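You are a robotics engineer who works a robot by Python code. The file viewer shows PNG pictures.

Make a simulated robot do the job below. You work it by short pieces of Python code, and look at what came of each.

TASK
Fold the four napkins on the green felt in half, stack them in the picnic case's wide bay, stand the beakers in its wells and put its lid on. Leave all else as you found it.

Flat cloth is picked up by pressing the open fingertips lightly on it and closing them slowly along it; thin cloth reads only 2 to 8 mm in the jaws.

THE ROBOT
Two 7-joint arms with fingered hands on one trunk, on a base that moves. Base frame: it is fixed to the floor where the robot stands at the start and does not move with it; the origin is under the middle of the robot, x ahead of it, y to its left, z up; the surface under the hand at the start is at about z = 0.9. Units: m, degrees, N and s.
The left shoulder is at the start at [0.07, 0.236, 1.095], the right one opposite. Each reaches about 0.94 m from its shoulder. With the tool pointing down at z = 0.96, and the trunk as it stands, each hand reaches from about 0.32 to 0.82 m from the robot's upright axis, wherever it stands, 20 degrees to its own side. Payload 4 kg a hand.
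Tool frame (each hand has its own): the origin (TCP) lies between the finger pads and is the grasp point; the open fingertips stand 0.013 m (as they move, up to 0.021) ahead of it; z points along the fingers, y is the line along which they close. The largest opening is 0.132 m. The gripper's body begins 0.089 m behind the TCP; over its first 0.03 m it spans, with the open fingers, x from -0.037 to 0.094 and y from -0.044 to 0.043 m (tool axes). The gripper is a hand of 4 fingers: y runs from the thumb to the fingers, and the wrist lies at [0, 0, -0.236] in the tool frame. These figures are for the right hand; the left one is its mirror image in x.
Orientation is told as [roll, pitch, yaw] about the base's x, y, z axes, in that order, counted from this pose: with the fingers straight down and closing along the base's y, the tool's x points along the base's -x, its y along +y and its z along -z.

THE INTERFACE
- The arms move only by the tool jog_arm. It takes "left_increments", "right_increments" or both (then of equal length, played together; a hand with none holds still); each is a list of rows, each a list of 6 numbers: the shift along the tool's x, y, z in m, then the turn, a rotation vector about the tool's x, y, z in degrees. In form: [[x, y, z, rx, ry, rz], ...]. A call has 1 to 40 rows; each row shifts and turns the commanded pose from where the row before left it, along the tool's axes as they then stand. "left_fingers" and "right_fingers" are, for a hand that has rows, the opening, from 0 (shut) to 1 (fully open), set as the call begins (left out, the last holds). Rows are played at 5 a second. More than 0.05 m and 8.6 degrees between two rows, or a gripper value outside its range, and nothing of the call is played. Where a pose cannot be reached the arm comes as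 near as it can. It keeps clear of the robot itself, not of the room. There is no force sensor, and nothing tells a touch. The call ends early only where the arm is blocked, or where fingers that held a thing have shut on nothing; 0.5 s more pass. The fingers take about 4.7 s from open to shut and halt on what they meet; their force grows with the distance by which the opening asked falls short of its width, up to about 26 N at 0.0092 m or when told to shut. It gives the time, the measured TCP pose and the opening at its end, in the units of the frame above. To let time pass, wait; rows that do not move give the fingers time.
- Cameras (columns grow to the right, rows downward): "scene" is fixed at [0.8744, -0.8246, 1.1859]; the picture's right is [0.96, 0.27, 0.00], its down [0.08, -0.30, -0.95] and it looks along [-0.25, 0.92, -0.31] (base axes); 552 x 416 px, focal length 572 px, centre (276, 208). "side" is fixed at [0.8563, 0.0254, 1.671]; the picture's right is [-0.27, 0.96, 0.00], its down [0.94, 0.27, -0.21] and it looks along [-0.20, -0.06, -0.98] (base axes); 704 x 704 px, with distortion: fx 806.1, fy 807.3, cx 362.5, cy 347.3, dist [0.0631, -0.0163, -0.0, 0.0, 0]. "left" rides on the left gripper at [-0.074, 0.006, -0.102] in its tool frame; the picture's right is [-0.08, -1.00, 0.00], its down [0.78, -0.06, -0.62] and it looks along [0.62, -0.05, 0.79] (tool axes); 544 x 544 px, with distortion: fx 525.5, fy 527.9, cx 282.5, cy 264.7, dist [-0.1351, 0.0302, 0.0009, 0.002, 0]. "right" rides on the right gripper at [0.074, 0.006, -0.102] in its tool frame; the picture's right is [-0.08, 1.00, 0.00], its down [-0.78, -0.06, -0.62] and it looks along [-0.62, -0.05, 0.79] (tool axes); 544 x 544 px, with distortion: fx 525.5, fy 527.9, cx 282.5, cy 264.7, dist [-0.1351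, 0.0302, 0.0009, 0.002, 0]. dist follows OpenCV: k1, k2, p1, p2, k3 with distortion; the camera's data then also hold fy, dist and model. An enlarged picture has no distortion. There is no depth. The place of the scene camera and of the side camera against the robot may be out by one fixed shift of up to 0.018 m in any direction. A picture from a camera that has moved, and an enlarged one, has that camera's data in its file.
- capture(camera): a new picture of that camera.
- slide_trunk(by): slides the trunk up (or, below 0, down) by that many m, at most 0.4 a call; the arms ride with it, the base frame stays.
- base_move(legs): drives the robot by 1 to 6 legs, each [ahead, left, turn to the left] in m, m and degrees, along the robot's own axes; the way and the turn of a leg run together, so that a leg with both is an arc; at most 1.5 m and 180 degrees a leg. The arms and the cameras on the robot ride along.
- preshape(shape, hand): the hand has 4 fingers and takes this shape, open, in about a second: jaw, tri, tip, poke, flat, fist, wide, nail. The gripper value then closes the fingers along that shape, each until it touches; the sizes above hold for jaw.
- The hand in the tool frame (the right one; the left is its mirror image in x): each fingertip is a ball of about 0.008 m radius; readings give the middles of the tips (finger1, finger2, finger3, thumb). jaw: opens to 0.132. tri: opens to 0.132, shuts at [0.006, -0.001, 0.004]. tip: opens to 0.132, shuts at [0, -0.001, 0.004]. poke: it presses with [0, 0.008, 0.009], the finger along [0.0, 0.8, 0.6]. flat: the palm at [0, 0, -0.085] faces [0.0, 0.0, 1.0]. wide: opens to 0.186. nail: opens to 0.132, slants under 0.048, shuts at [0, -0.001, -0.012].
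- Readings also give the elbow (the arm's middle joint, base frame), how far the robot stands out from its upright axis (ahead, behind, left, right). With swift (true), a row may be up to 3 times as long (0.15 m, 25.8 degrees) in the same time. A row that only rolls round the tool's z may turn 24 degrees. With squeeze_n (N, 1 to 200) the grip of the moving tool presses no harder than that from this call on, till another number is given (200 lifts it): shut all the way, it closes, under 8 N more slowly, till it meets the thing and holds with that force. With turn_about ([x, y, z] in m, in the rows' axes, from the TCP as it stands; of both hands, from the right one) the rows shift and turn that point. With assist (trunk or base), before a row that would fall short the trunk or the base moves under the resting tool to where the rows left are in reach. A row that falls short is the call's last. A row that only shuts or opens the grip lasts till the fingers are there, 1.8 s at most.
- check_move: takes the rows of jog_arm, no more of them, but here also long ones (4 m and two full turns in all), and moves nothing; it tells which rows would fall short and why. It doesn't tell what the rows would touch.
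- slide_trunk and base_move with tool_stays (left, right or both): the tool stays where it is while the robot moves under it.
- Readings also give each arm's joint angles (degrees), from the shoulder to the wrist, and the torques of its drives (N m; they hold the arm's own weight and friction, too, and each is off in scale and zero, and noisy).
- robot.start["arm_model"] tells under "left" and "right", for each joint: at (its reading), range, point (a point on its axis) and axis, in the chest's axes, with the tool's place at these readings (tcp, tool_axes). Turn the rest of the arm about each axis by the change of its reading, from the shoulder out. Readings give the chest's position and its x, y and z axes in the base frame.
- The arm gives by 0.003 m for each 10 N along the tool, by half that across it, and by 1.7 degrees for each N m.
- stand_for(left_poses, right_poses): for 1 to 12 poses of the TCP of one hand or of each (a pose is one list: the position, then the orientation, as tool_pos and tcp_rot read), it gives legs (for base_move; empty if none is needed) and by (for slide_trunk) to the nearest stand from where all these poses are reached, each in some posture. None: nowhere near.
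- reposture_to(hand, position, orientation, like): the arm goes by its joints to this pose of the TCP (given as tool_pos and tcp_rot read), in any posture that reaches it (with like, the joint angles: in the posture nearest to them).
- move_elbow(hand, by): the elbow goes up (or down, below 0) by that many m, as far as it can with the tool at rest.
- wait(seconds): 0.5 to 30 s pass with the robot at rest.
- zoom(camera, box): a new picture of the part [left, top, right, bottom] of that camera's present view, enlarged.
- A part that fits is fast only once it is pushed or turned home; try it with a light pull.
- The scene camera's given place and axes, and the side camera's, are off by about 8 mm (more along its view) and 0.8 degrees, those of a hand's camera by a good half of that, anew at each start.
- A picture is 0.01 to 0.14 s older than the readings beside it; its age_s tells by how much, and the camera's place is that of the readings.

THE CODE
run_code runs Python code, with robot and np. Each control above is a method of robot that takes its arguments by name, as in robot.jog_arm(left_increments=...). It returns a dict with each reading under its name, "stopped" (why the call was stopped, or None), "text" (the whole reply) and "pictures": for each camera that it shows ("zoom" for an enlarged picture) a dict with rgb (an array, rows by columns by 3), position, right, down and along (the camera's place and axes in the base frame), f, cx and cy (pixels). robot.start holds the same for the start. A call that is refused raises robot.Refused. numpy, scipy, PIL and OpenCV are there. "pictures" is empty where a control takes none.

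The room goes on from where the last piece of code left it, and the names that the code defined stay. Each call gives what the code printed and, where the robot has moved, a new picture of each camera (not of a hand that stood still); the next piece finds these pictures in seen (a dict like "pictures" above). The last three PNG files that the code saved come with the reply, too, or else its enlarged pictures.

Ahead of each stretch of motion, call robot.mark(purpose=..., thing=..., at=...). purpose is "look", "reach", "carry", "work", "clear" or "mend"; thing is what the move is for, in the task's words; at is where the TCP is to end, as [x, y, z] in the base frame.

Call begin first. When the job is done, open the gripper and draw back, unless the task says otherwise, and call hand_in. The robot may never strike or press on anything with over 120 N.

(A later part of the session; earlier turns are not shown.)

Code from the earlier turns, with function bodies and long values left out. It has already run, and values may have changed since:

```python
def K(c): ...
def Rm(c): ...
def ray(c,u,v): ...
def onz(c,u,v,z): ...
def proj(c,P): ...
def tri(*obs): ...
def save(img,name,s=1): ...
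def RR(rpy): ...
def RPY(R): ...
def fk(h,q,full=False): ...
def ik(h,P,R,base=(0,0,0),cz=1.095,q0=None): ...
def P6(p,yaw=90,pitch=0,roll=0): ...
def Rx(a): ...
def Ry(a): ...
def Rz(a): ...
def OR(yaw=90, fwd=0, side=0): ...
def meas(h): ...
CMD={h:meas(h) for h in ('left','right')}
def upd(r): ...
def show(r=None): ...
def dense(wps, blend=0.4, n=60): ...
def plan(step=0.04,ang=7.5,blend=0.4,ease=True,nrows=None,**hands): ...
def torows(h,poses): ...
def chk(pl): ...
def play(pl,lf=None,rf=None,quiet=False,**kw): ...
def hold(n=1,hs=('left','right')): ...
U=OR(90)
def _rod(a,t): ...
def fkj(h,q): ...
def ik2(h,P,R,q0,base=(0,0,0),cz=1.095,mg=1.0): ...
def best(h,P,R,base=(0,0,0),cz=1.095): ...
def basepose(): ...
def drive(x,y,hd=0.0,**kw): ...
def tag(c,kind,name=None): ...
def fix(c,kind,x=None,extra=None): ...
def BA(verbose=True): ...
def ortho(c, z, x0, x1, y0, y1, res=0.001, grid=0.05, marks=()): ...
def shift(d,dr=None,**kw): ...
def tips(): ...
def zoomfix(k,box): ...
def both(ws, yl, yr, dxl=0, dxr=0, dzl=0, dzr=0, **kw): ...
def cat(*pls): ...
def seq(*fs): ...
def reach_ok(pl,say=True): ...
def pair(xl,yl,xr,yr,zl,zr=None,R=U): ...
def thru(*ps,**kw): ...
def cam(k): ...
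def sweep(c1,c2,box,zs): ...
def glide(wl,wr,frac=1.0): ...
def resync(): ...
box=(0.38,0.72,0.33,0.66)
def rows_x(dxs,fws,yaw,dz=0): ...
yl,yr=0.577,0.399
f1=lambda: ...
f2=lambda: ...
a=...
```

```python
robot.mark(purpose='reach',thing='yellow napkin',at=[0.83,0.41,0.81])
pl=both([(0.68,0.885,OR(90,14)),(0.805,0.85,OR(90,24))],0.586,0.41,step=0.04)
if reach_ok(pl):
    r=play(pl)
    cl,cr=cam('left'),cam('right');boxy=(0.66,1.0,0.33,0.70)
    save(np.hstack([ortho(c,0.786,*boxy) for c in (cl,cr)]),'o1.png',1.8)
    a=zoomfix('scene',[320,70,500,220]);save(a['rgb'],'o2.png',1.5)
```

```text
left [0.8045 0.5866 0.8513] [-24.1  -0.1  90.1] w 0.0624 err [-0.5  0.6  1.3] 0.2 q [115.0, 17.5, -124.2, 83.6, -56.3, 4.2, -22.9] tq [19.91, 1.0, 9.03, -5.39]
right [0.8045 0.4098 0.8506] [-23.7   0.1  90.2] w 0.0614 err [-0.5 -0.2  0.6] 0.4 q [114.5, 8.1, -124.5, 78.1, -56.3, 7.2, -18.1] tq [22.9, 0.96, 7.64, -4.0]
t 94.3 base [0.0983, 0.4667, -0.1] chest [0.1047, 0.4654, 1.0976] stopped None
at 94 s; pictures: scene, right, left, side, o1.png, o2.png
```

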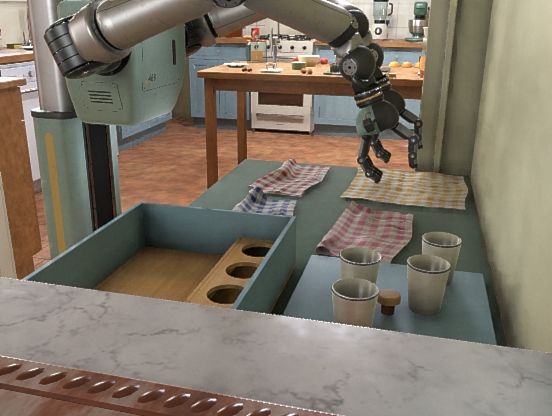

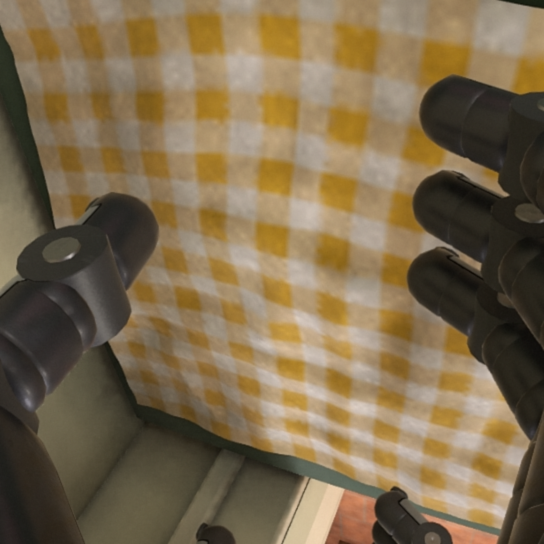

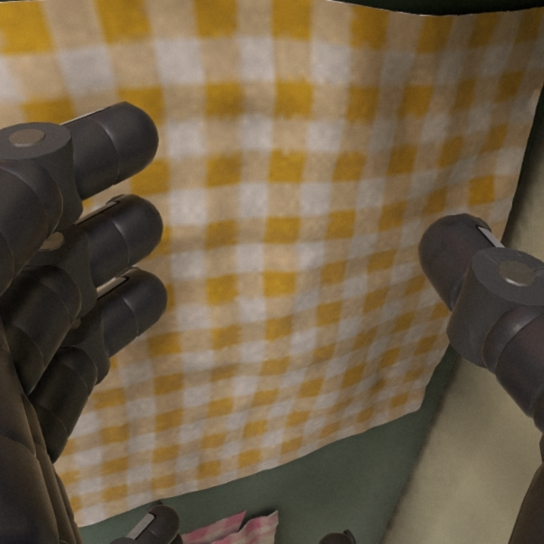

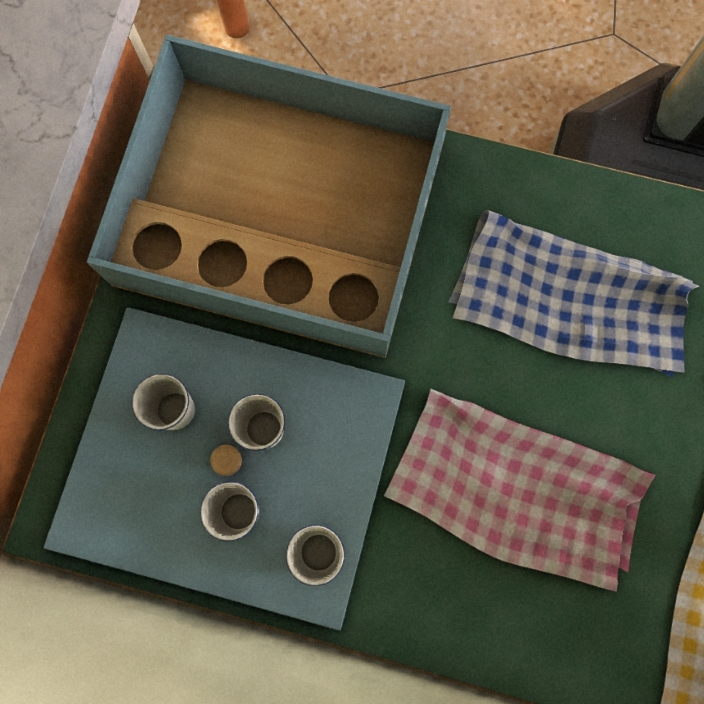

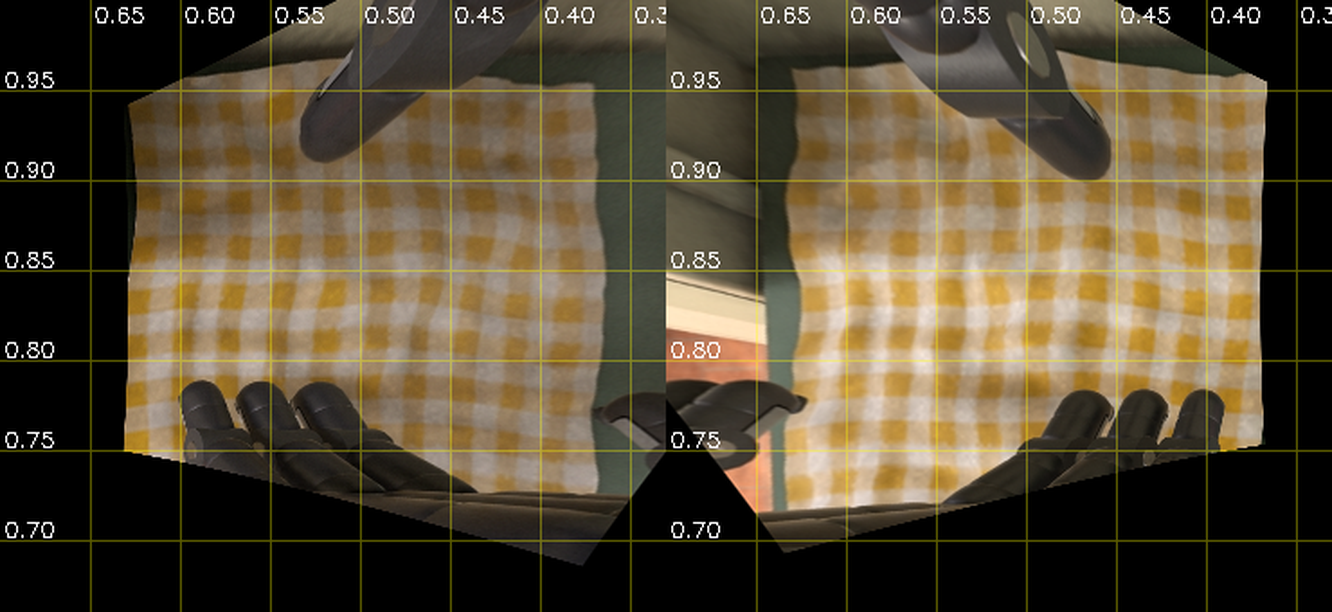

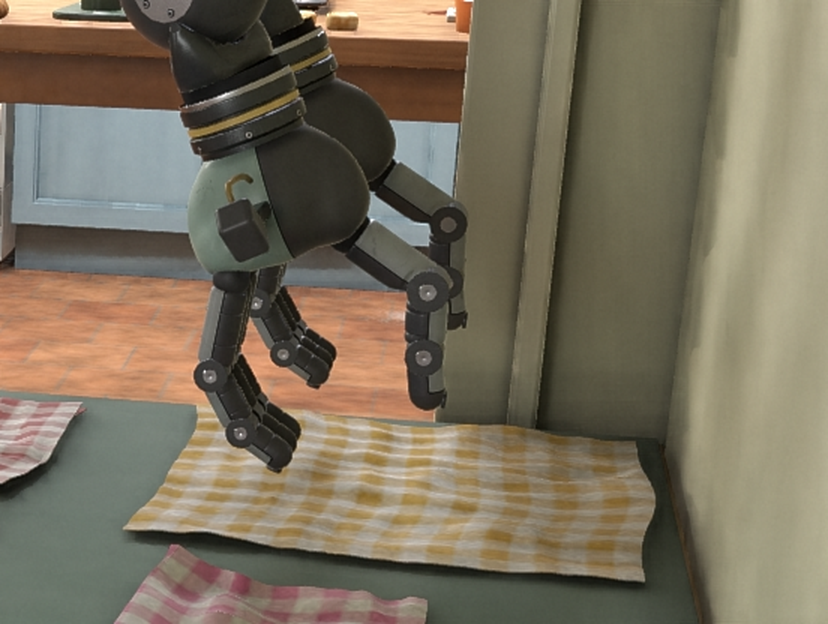

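```python
def by_finger(xf,y,zf,fw,w=0.062,yaw=90):
    R=OR(yaw,fw);return (np.array([xf,y,zf])-R@np.array([0,w/2+0.0085,0.005]),R)
yl,yr=0.586,0.41
def fp(dx,zf,fw): return dict(left=by_finger(0.794+dx,yl,zf,fw),right=by_finger(0.790+dx,yr,zf-0.0005,fw))
f1=lambda:seq(lambda:thru(fp(0,0.805,24),step=0.02),lambda:thru(fp(0,0.7875,24),step=0.009,ease=False))
f2=lambda:thru(fp(-0.02,0.7875,17),fp(-0.04,0.7875,8),fp(-0.055,0.7875,-0.8),step=0.007,ang=3)
if reach_ok(seq(f1,f2)):
    r=play(f1())
    e=[meas(h)[0][2]-CMD[h][0][2] for h in('left','right')];print(e)
    if min(e)>0.0018:
        robot.mark(purpose='work',thing='yellow napkin',at=[0.775,yr,0.793])
        r=play(f2());tips();print(r['left_joint torques'],r['right_joint torques'])
    a=zoomfix('scene',[300,120,480,230]);save(a['rgb'],'o2.png',1.5)
    save(np.hstack([ortho(c,0.786,0.6,0.95,0.33,0.66) for c in (cam('left'),cam('right'),a)]),'o1.png',1.4)
```

```text
left [0.8274 0.5865 0.8102] [-24.1   0.   90.2] w 0.062 err [-0.7  0.5  2.1] 0.2 q [109.4, 14.9, -125.8, 76.1, -52.9, 3.6, -25.9] tq [19.81, 1.08, 7.68, -5.64]
right [0.8231 0.4107 0.8112] [-23.8   0.   90.1] w 0.0611 err [-1.   0.7  3.6] 0.2 q [109.3, 5.9, -126.2, 71.8, -53.4, 6.3, -20.6] tq [19.76, 0.16, 5.0, -3.55]
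t 95.9 base [0.0983, 0.4667, -0.1] chest [0.1038, 0.4654, 1.0975] stopped None
[np.float64(0.0020661753102929614), np.float64(0.0035661753102929072)]
left [0.7787 0.5862 0.7946] [ 0.7 -0.1 90.2] w 0.063 err [0.1 0.2 2.7] 0.2 q [104.9, 4.0, -128.5, 52.1, -68.7, 34.7, -40.4] tq [20.43, 1.81, 5.81, -4.52]
right [0.776  0.4101 0.7965] [ 0.4  0.1 90. ] w 0.0637 err [1.4 0.1 5.1] 0.4 q [104.6, -4.8, -130.9, 47.1, -67.2, 38.9, -35.5] tq [19.15, -0.07, 4.08, -2.3]
t 98.4 base [0.0983, 0.4667, -0.1] chest [0.1042, 0.4651, 1.0959] stopped None
left [[0.0394, 0.005], [0.0404, 0.0054], [0.0392, 0.0048], [-0.0412, 0.0034]]
right [[0.0394, 0.0053], [0.0411, 0.0047], [0.0402, 0.0044], [-0.0415, 0.0024]]
[20.43, 1.81, 5.81, -4.52, -0.41, 0.13, 0.07] [19.15, -0.07, 4.08, -2.3, -0.47, 0.65, 0.22]
at 98 s; pictures: scene, right, left, side, o2.png, o1.png
```

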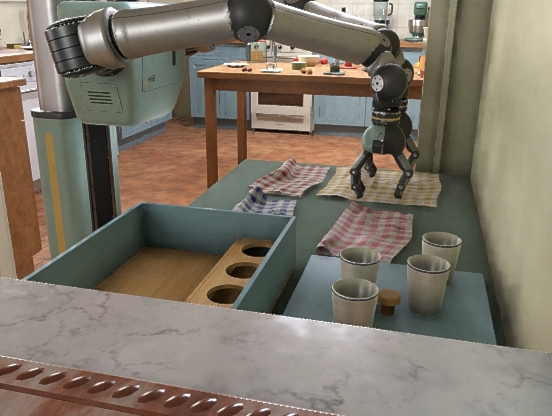

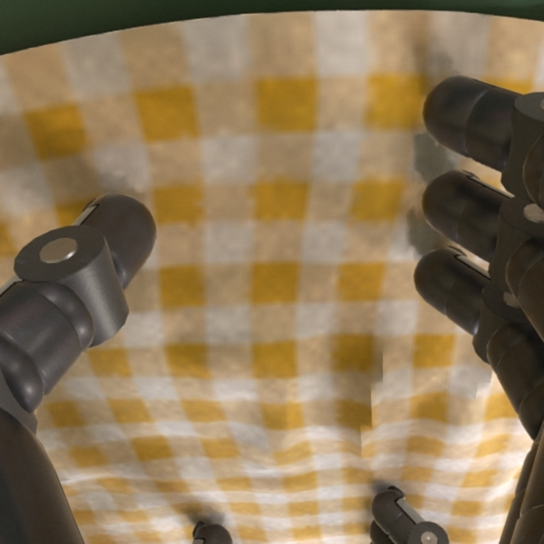

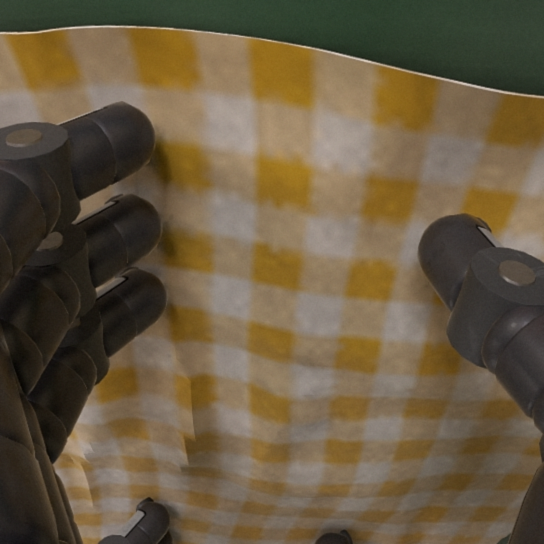

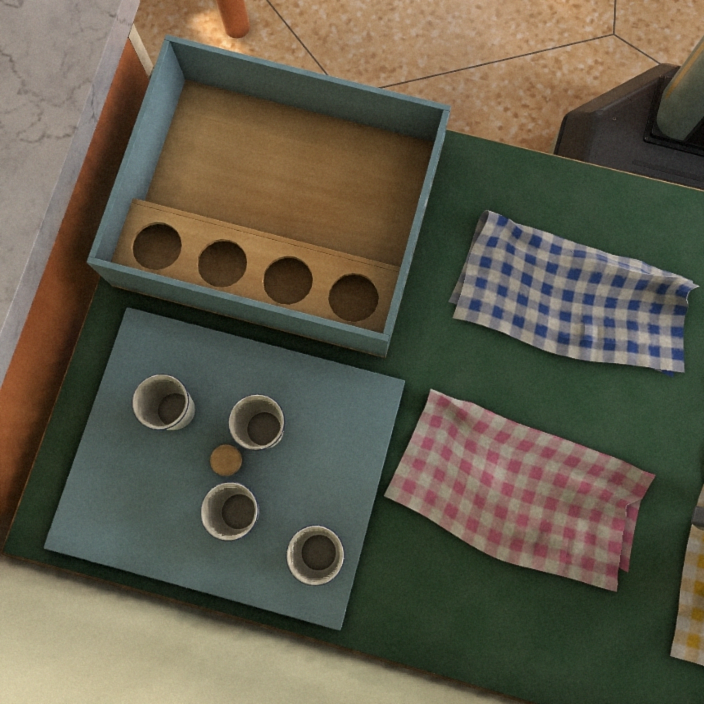

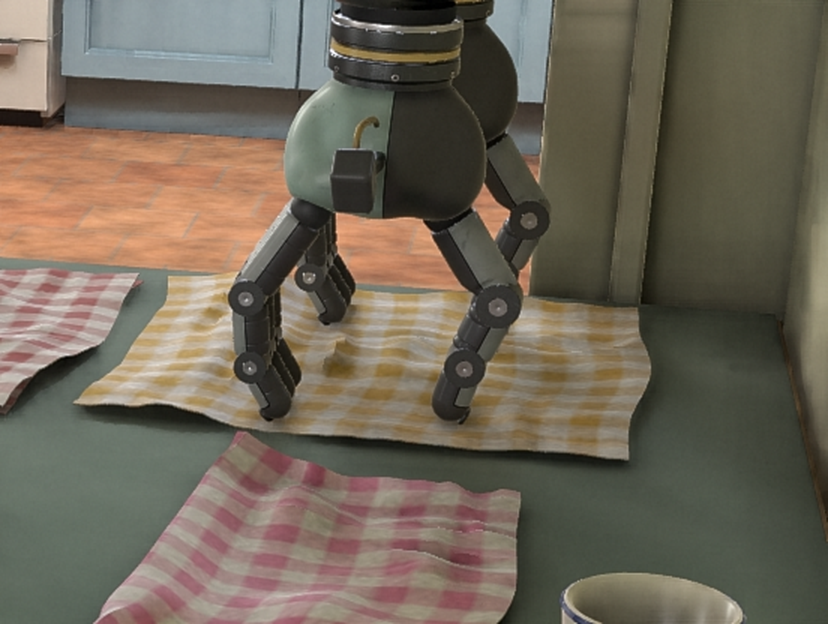

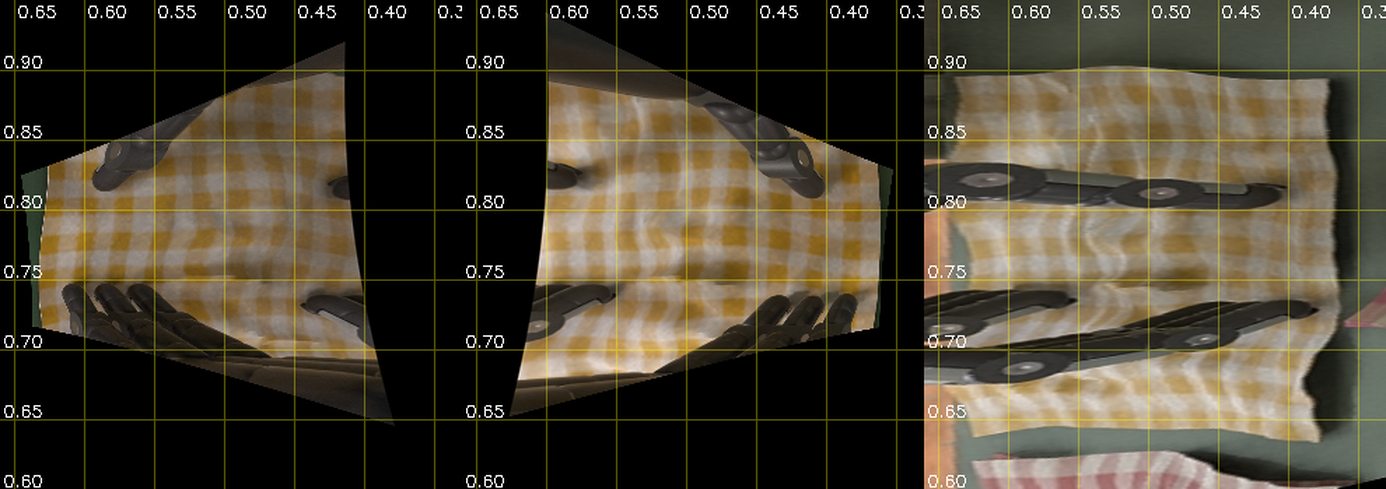

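```python
n=12
robot.mark(purpose='work',thing='yellow napkin',at=[0.795,yr,0.793])
pl=rows_x([min(0.0017*(i+1),0.019) for i in range(n)],np.linspace(-0.9,-2.0,n),90)
pl['left']=[(P+[0,0,-0.0008],R) for P,R in pl['left']];pl['right']=[(P+[0,0,0.001],R) for P,R in pl['right']]
if reach_ok(pl):
    try: r=play(pl,lf=0,rf=0,squeeze_n=10)
    except RuntimeError as e_: print(e_)
    tips()
    a=zoomfix('scene',[300,120,480,230]);save(a['rgb'],'o2.png',1.5)
    save(np.hstack([ortho(c,0.786,0.6,0.95,0.33,0.66) for c in (cam('left'),cam('right'),a)]),'o1.png',1.4)
```

```text
left [0.7971 0.5852 0.795 ] [ 1.7  0.2 90.3] w 0.0 err [-0.5 -0.8  3.9] 0.5 q [100.1, -3.6, -133.0, 34.0, -73.2, 42.5, -50.2] tq [20.19, 1.64, 4.07, -5.52]
right [0.7948 0.4101 0.7976] [ 1.3 -0.2 89.7] w 0.0096 err [1.2 0.1 5.2] 0.8 q [103.1, -11.0, -144.2, 37.4, -60.0, 52.6, -33.5] tq [19.88, 0.05, 1.99, -4.67]
t 101.9 base [0.0982, 0.4667, -0.1] chest [0.1031, 0.4654, 1.0978] stopped None
left [[0.007, 0.0056], [0.0104, 0.0074], [0.0069, 0.0063], [-0.0111, 0.0053]]
right [[0.004, 0.006], [0.0025, 0.0046], [0.0002, 0.0048], [-0.0242, 0.003]]
at 103 s; pictures: scene, right, left, side, o2.png, o1.png
```

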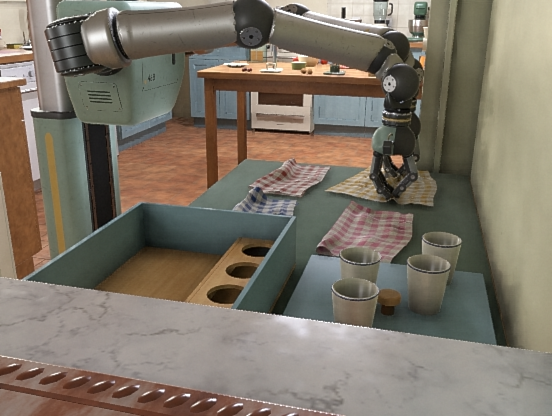

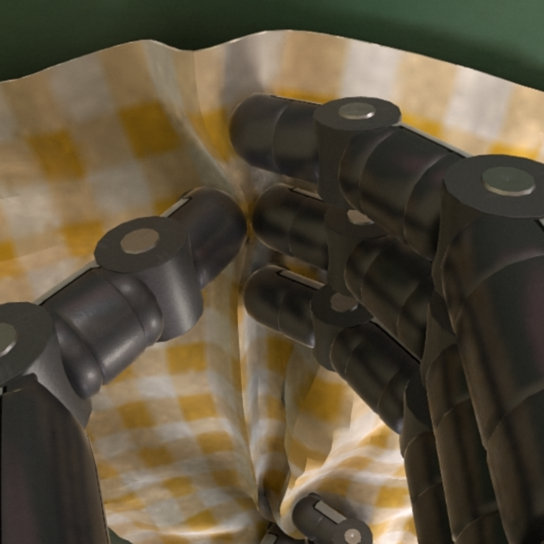

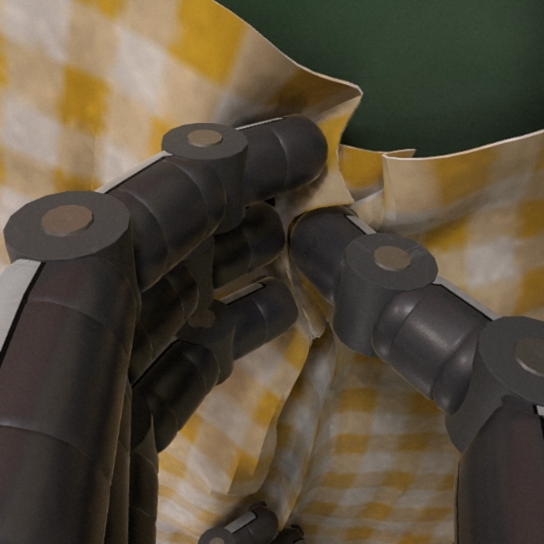

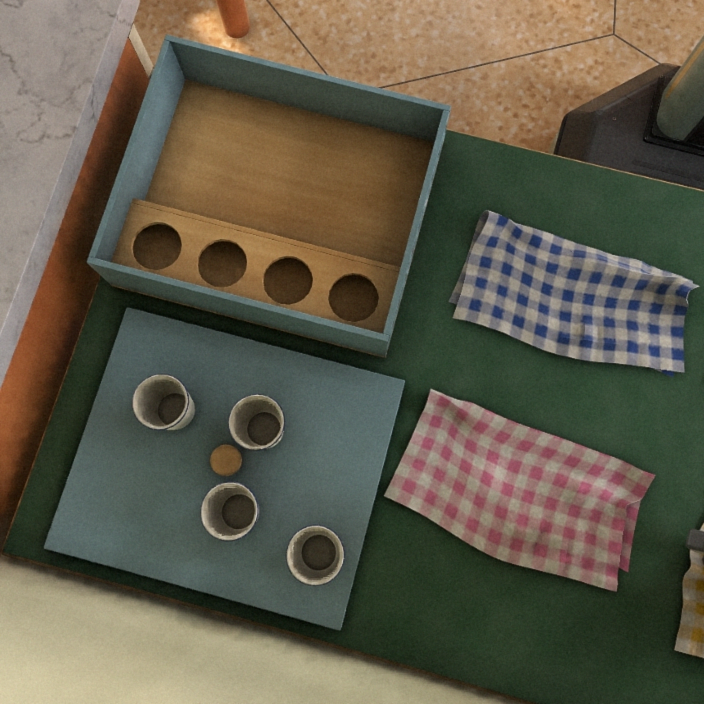

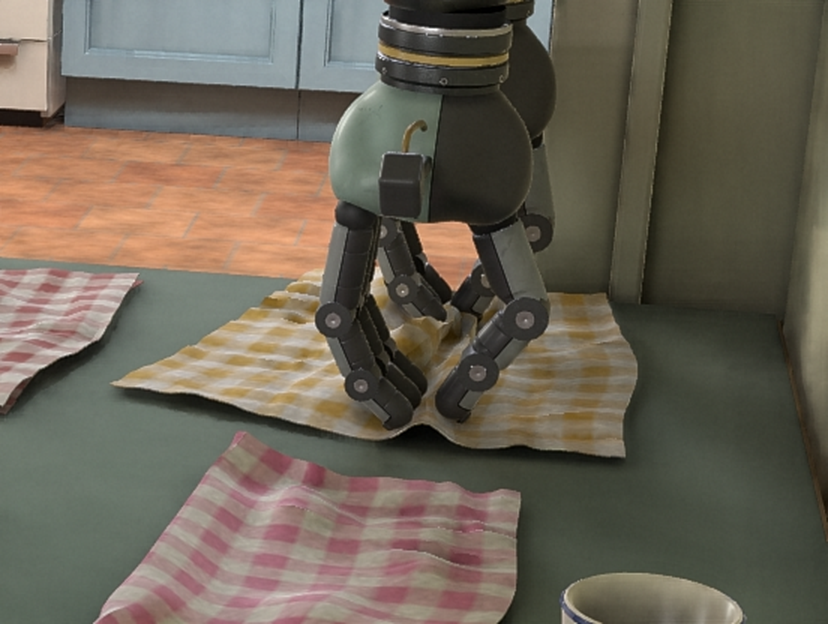

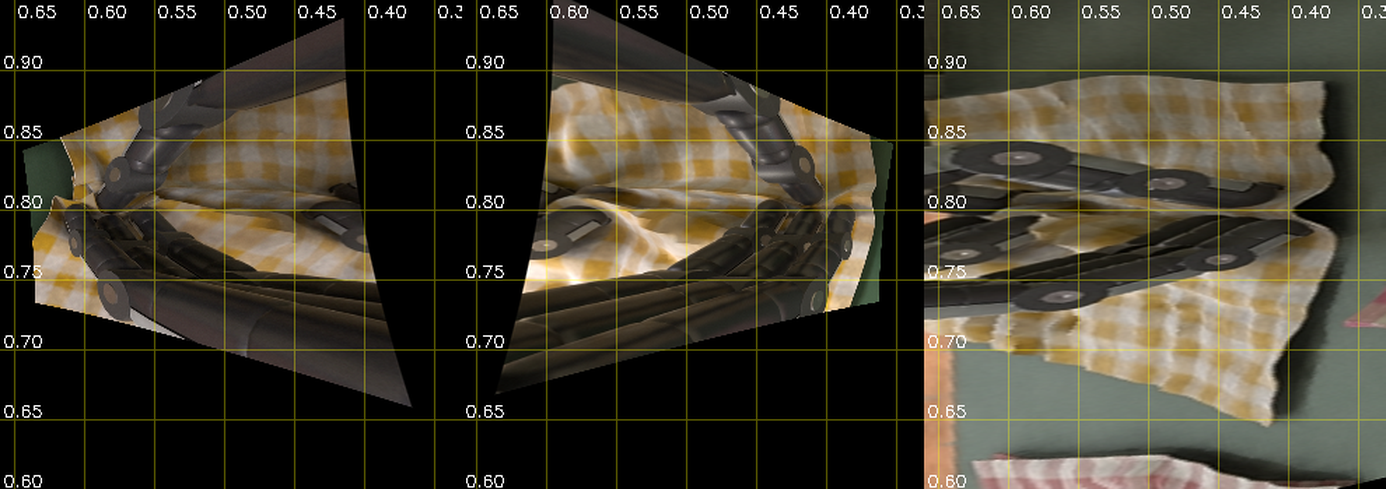

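```python
robot.mark(purpose='mend',thing='yellow napkin',at=[0.808,yr,0.793])
def one(h,ws,**kw): return plan(**{h:ws},**kw)
yr=0.414
pl=seq(lambda:one('right',[([0.793,0.411,0.806],OR(90,-1))],nrows=2,ease=False),lambda:one('right',[([0.777,yr,0.808],OR(90,0.2))],nrows=7,ease=False),lambda:one('right',[([0.777,yr,0.7935],OR(90,0.2))],nrows=2,ease=False))
if reach_ok(pl):
    r=play(pl,rf=0.47);tips();print(r['right_joint torques'])
    a=zoomfix('scene',[300,120,480,230]);save(a['rgb'],'o2.png',1.5)
    save(np.hstack([ortho(c,0.786,0.6,0.95,0.33,0.66) for c in (cam('left'),cam('right'),a)]),'o1.png',1.4)
```

```text
left [0.797  0.5852 0.7952] [ 1.7  0.2 90.3] w 0.0 err [-0.6 -0.8  4.1] 0.5 q [100.3, -3.6, -132.9, 34.1, -73.3, 42.5, -50.2] tq [19.56, 1.54, 3.42, -5.48]
right [0.7765 0.4144 0.7972] [-0.1  0.1 89.8] w 0.0617 err [-0.5  0.4  3.7] 0.2 q [104.9, -5.3, -132.0, 47.6, -65.5, 39.3, -33.7] tq [21.41, 0.56, 3.4, -4.54]
t 105.5 base [0.0983, 0.4667, -0.1] chest [0.1035, 0.4652, 1.097] stopped None
left [[0.0014, 0.0041], [0.0092, 0.0061], [0.0035, 0.0055], [-0.0088, 0.0038]]
right [[0.0385, 0.0048], [0.0392, 0.0054], [0.0387, 0.0061], [-0.0403, 0.0041]]
[21.41, 0.56, 3.4, -4.54, -0.01, -0.02, 0.11]
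at 105 s; pictures: scene, right, side, o2.png, o1.png
```

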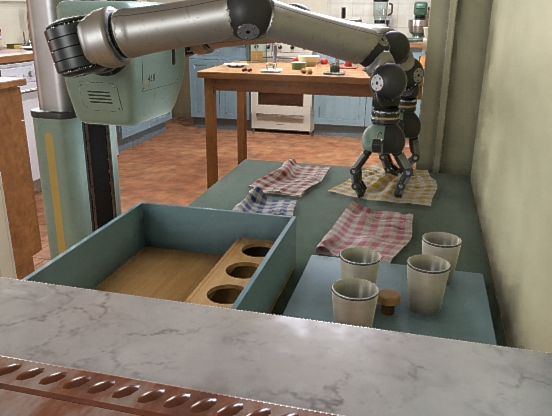

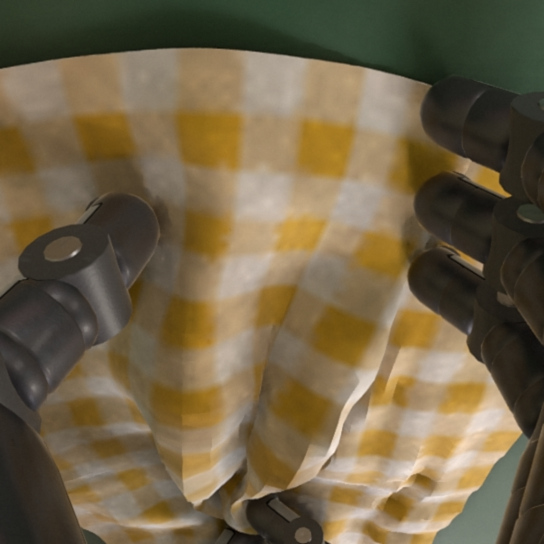

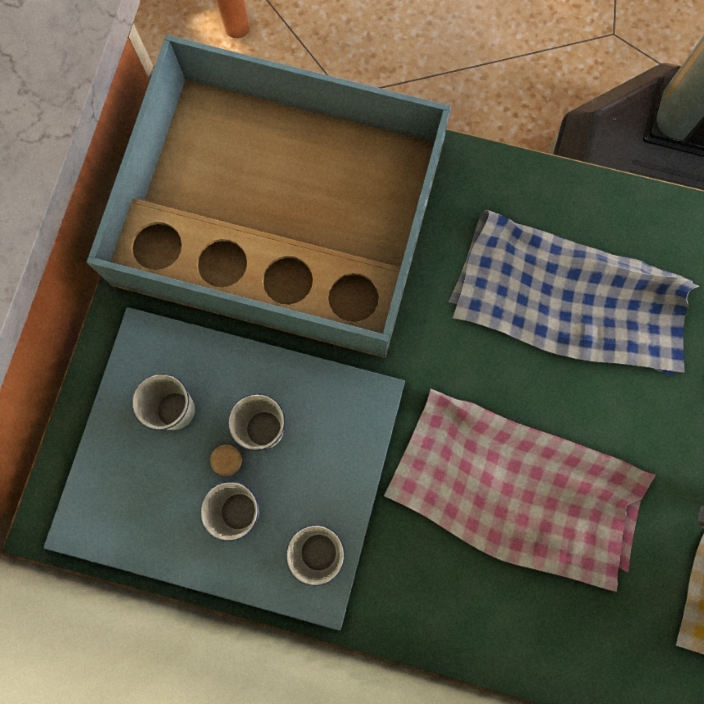

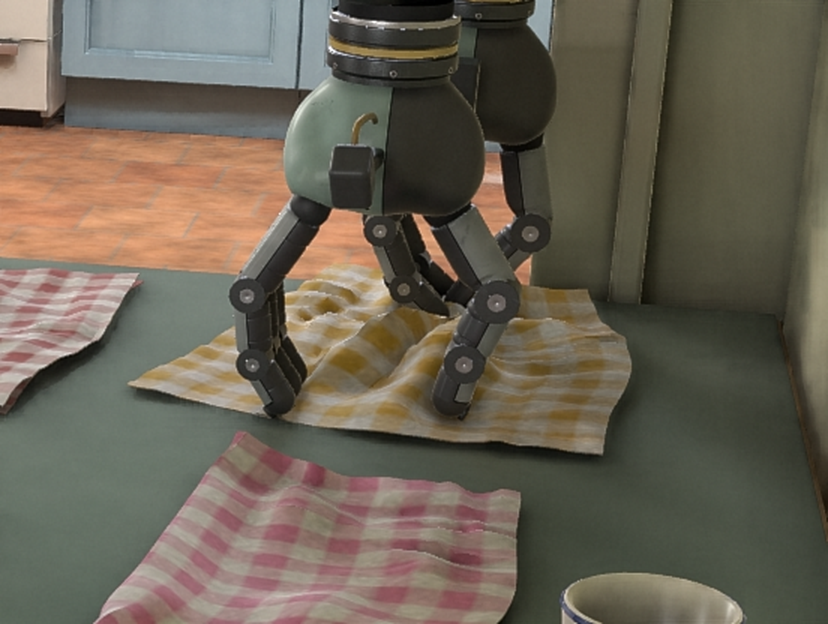

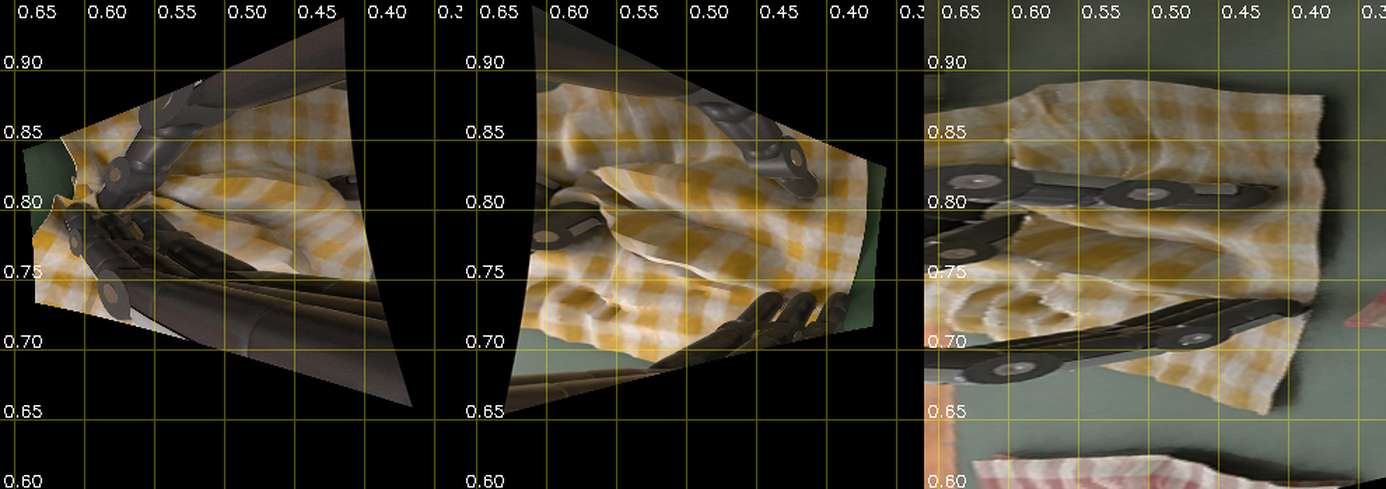

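```python
n=12
robot.mark(purpose='work',thing='yellow napkin',at=[0.80,yr,0.793])
pl=rows_x([min(0.0022*(i+1),0.024) for i in range(n)],np.linspace(0.2,-0.5,n),90);pl.pop('left')
if reach_ok(pl):
    try: r=play(pl,rf=0,squeeze_n=10)
    except RuntimeError as e_: print(e_)
    tips()
    a=zoomfix('scene',[300,120,480,230]);save(a['rgb'],'o2.png',1.5)
    save(np.hstack([ortho(c,0.786,0.6,0.95,0.33,0.66) for c in (cam('left'),cam('right'),a)]),'o1.png',1.4)
```

```text
left [0.797  0.5852 0.7952] [ 1.7  0.2 90.3] w 0.0 err [-0.6 -0.8  4.1] 0.5 q [100.2, -3.7, -133.0, 34.0, -73.2, 42.6, -50.2] tq [19.87, 2.0, 3.6, -5.62]
right [0.7999 0.4138 0.7984] [ 0.2 -0.1 89.9] w 0.0 err [-1.1 -0.2  4.9] 0.3 q [103.6, -11.3, -145.1, 38.1, -57.7, 52.3, -31.4] tq [21.11, 0.69, 1.32, -4.85]
t 108.4 base [0.0983, 0.4667, -0.1] chest [0.1032, 0.4653, 1.0972] stopped None
left [[0.0014, 0.0041], [0.0092, 0.0061], [0.0035, 0.0055], [-0.0088, 0.0038]]
right [[0.0145, 0.0047], [0.0138, 0.0055], [0.0095, 0.0062], [-0.008, 0.0061]]
at 110 s; pictures: scene, right, side, o2.png, o1.png
```

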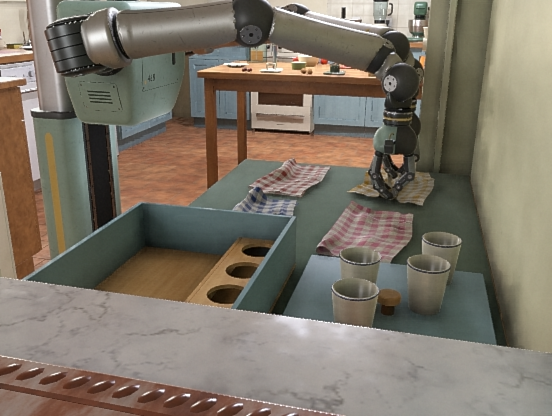

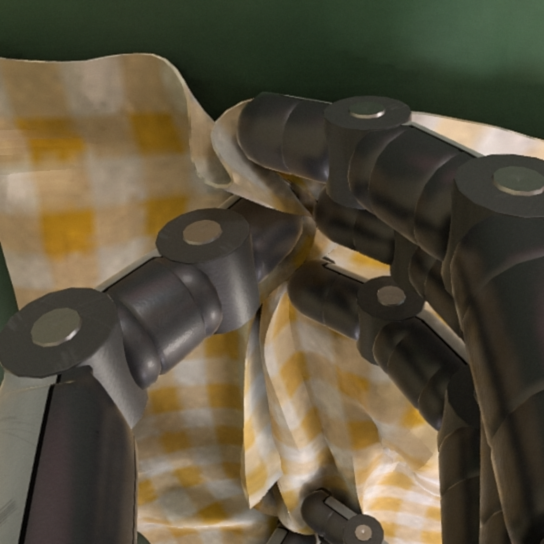

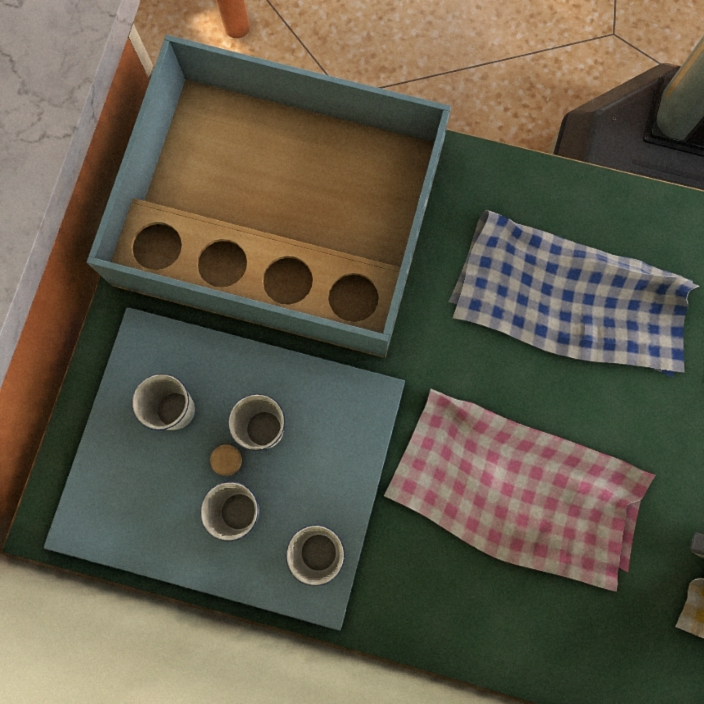

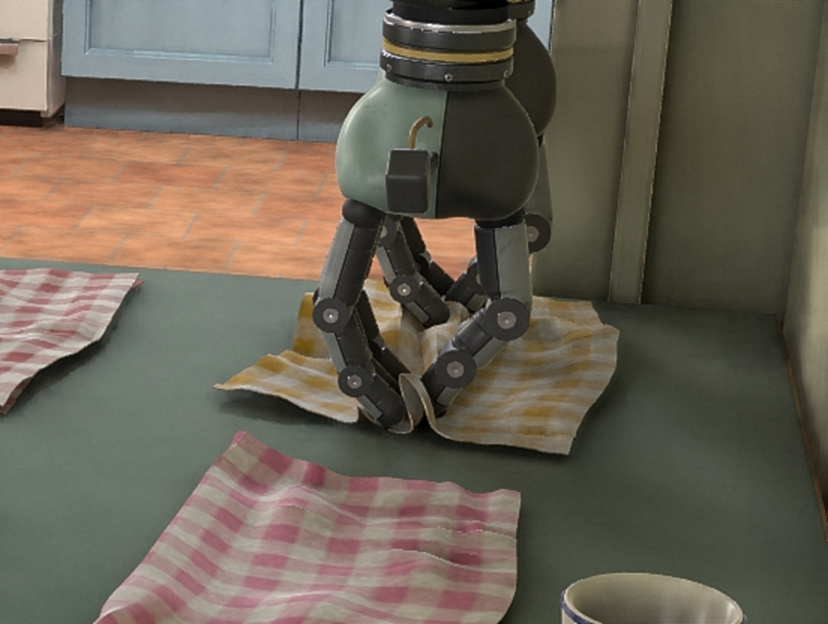

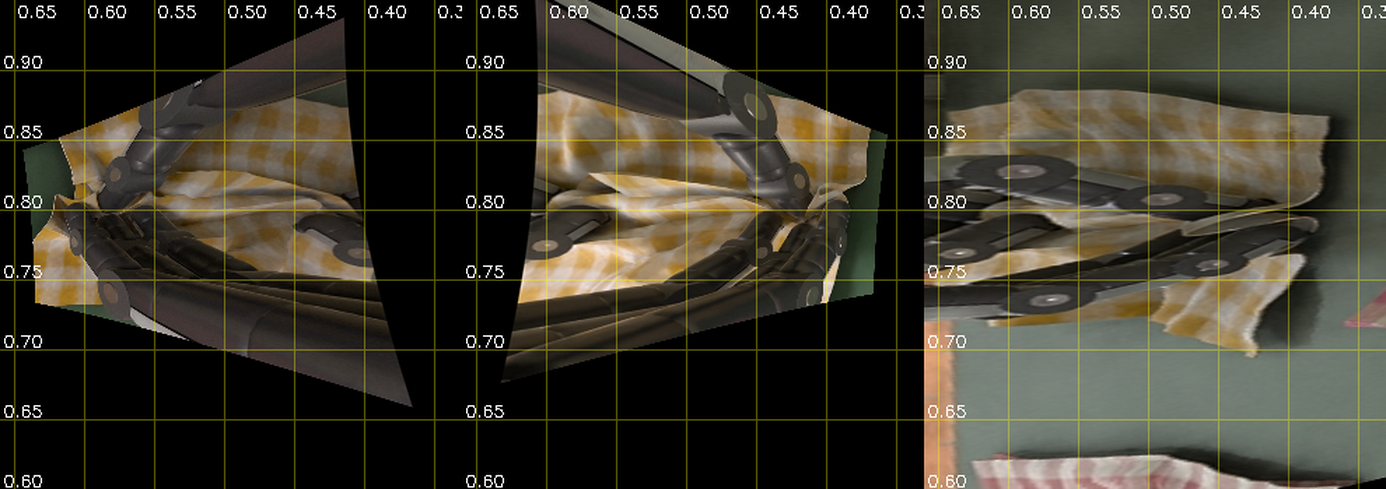

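```python
yl,yr=0.587,0.411
robot.mark(purpose='work',thing='yellow napkin',at=[0.81,yr,0.92])
pl=both([(0.797,0.86,OR(90,12)),(0.81,0.92,OR(90,22))],yl,yr,step=0.018)
if reach_ok(pl):
    r=play(pl);tips()
    a=zoomfix('scene',[300,90,480,230]);save(a['rgb'],'o2.png',1.5)
```

```text
left [0.8096 0.5871 0.9212] [-22.2  -0.1  90. ] w 0.0 err [-0.4  0.1  1.2] 0.2 q [114.9, 18.4, -111.9, 76.2, -70.0, 7.1, -31.5] tq [21.43, 2.27, 8.35, -5.02]
right [0.8084 0.4111 0.9216] [-21.9  -0.1  90.1] w 0.0 err [-1.6  0.1  1.6] 0.2 q [118.4, 7.6, -119.3, 72.2, -64.3, 14.4, -23.8] tq [22.59, 1.69, 5.75, -4.92]
t 112.0 base [0.0983, 0.4667, -0.1] chest [0.1048, 0.4656, 1.0974] stopped None
left [[-0.0024, 0.003], [0.0099, 0.0067], [0.0035, 0.0055], [-0.0082, 0.0022]]
right [[-0.0018, 0.0028], [0.0157, 0.0063], [0.0068, 0.0046], [-0.0029, 0.0027]]
at 112 s; pictures: scene, right, left, side, o2.png
```

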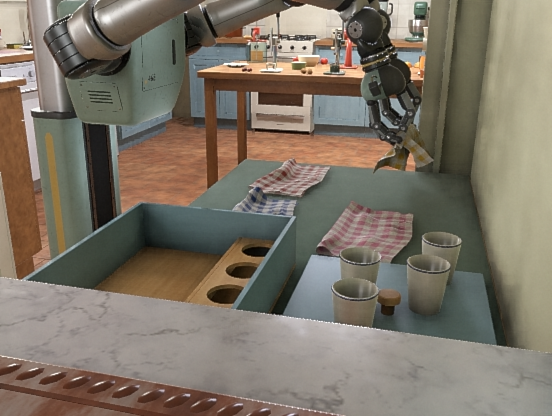

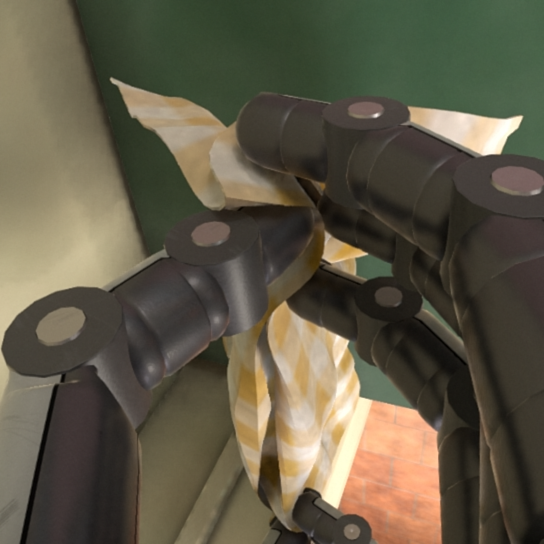

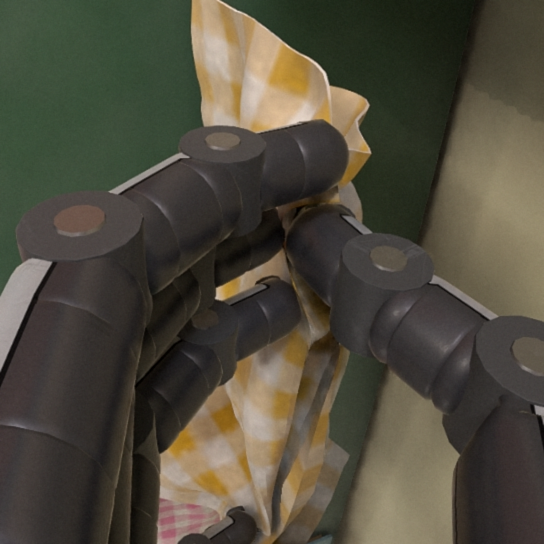

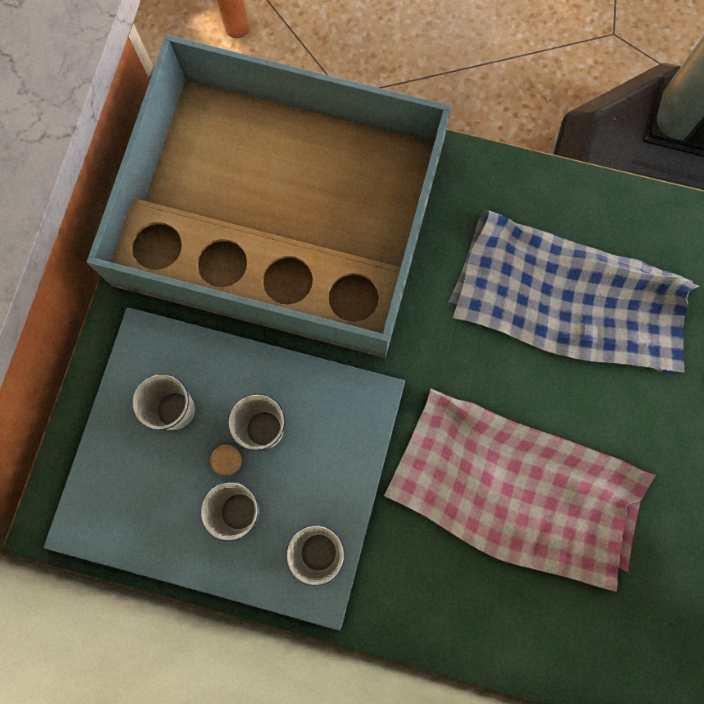

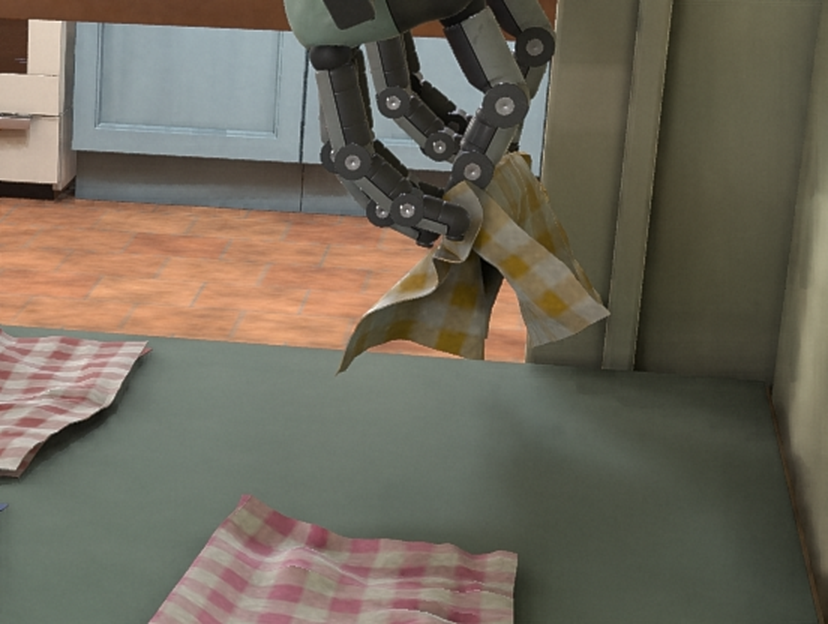

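```python
try: r=play(hold(1,('right',)),rf=0,squeeze_n=4)
except RuntimeError as e_: print(e_)
tips()
a=zoomfix('scene',[300,90,480,230]);save(a['rgb'],'o2.png',1.5)
```

```text
left [0.8093 0.5872 0.921 ] [-22.2  -0.1  90. ] w 0.0 err [-0.7  0.2  1. ] 0.2 q [114.9, 18.4, -111.9, 76.3, -70.1, 7.1, -31.5] tq [21.06, 3.14, 9.16, -5.18]
right [0.8082 0.4109 0.9214] [-21.9   0.   90.1] w 0.0 err [-1.8 -0.1  1.4] 0.1 q [118.4, 7.6, -119.4, 72.2, -64.3, 14.4, -23.8] tq [22.16, 2.17, 5.76, -4.45]
t 113.1 base [0.0983, 0.4667, -0.1] chest [0.1048, 0.4655, 1.0974] stopped None
left [[-0.0024, 0.003], [0.0099, 0.0067], [0.0035, 0.0055], [-0.0082, 0.0022]]
right [[0.0005, 0.0036], [0.0157, 0.0063], [0.0068, 0.0046], [-0.0029, 0.0027]]
at 114 s; pictures: scene, side, o2.png
```

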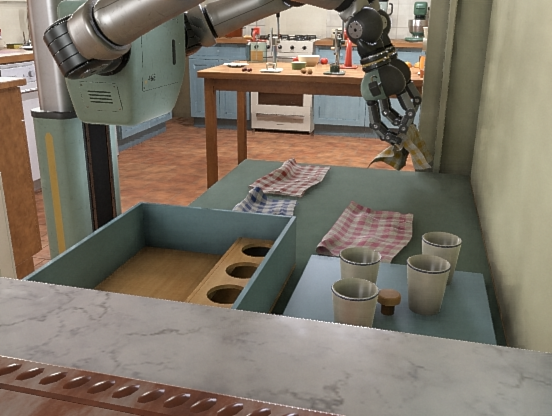

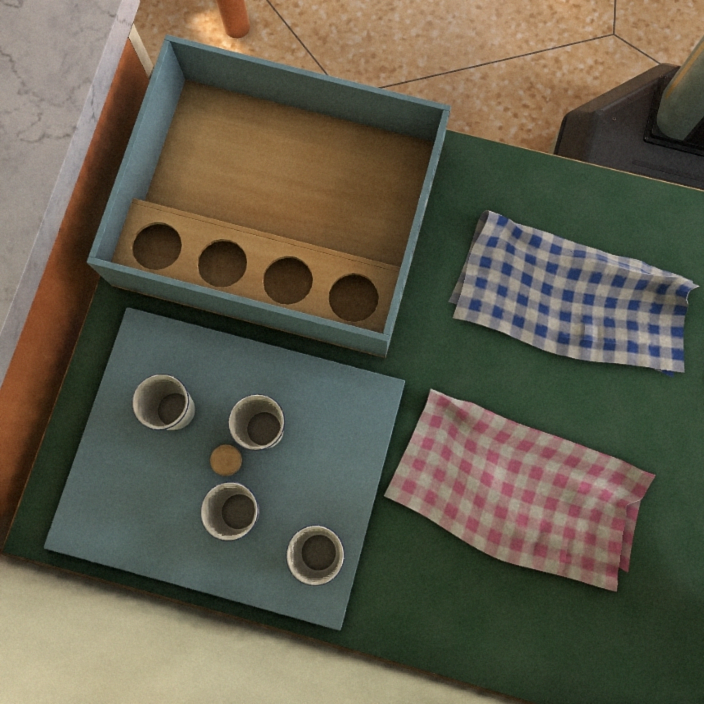

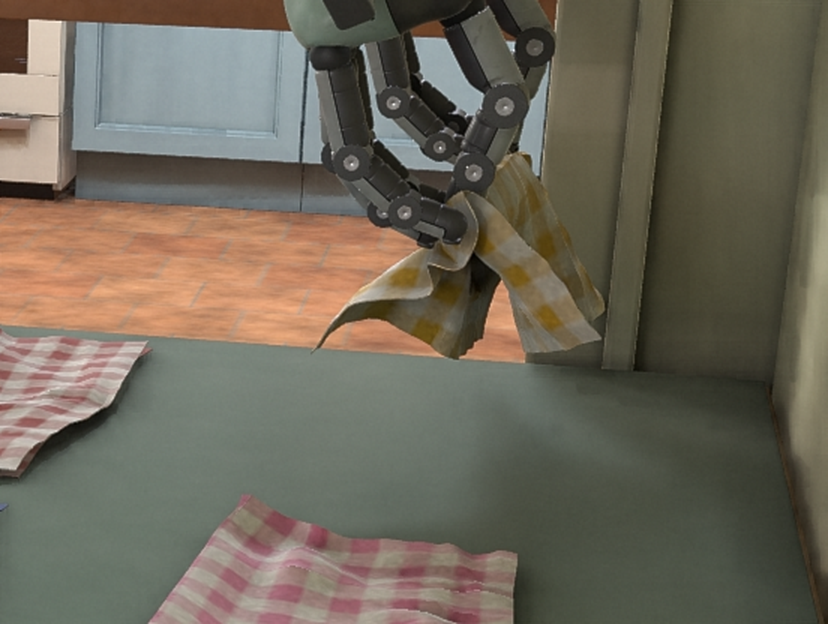

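```python
robot.mark(purpose='work',thing='yellow napkin',at=[0.70,yr,0.808])
pl=both([(0.865,0.895,OR(90,43))],yl,yr,step=0.02,ang=6)
if reach_ok(pl):
    r=play(pl);tips()
    a=zoomfix('scene',[320,90,500,230]);save(a['rgb'],'o2.png',1.5)
```

```text
left [0.8643 0.587  0.8962] [-43.1   0.1  90. ] w 0.0 err [-0.7  0.   1.2] 0.1 q [111.0, 22.5, -116.3, 85.7, -53.4, -18.0, -27.9] tq [21.29, 2.14, 9.84, -4.77]
right [0.8627 0.4108 0.8965] [-43.1  -0.2  90.2] w 0.0 err [-2.3 -0.2  1.5] 0.3 q [114.4, 10.7, -122.7, 81.4, -51.5, -13.3, -18.4] tq [22.05, 0.52, 6.81, -4.51]
t 115.3 base [0.0983, 0.4667, -0.1] chest [0.1048, 0.4654, 1.0978] stopped None
left [[-0.0024, 0.003], [0.0099, 0.0067], [0.0035, 0.0055], [-0.0082, 0.0022]]
right [[0.0005, 0.0036], [0.0155, 0.0059], [0.0067, 0.0053], [-0.004, 0.0028]]
at 116 s; pictures: scene, right, left, side, o2.png
```

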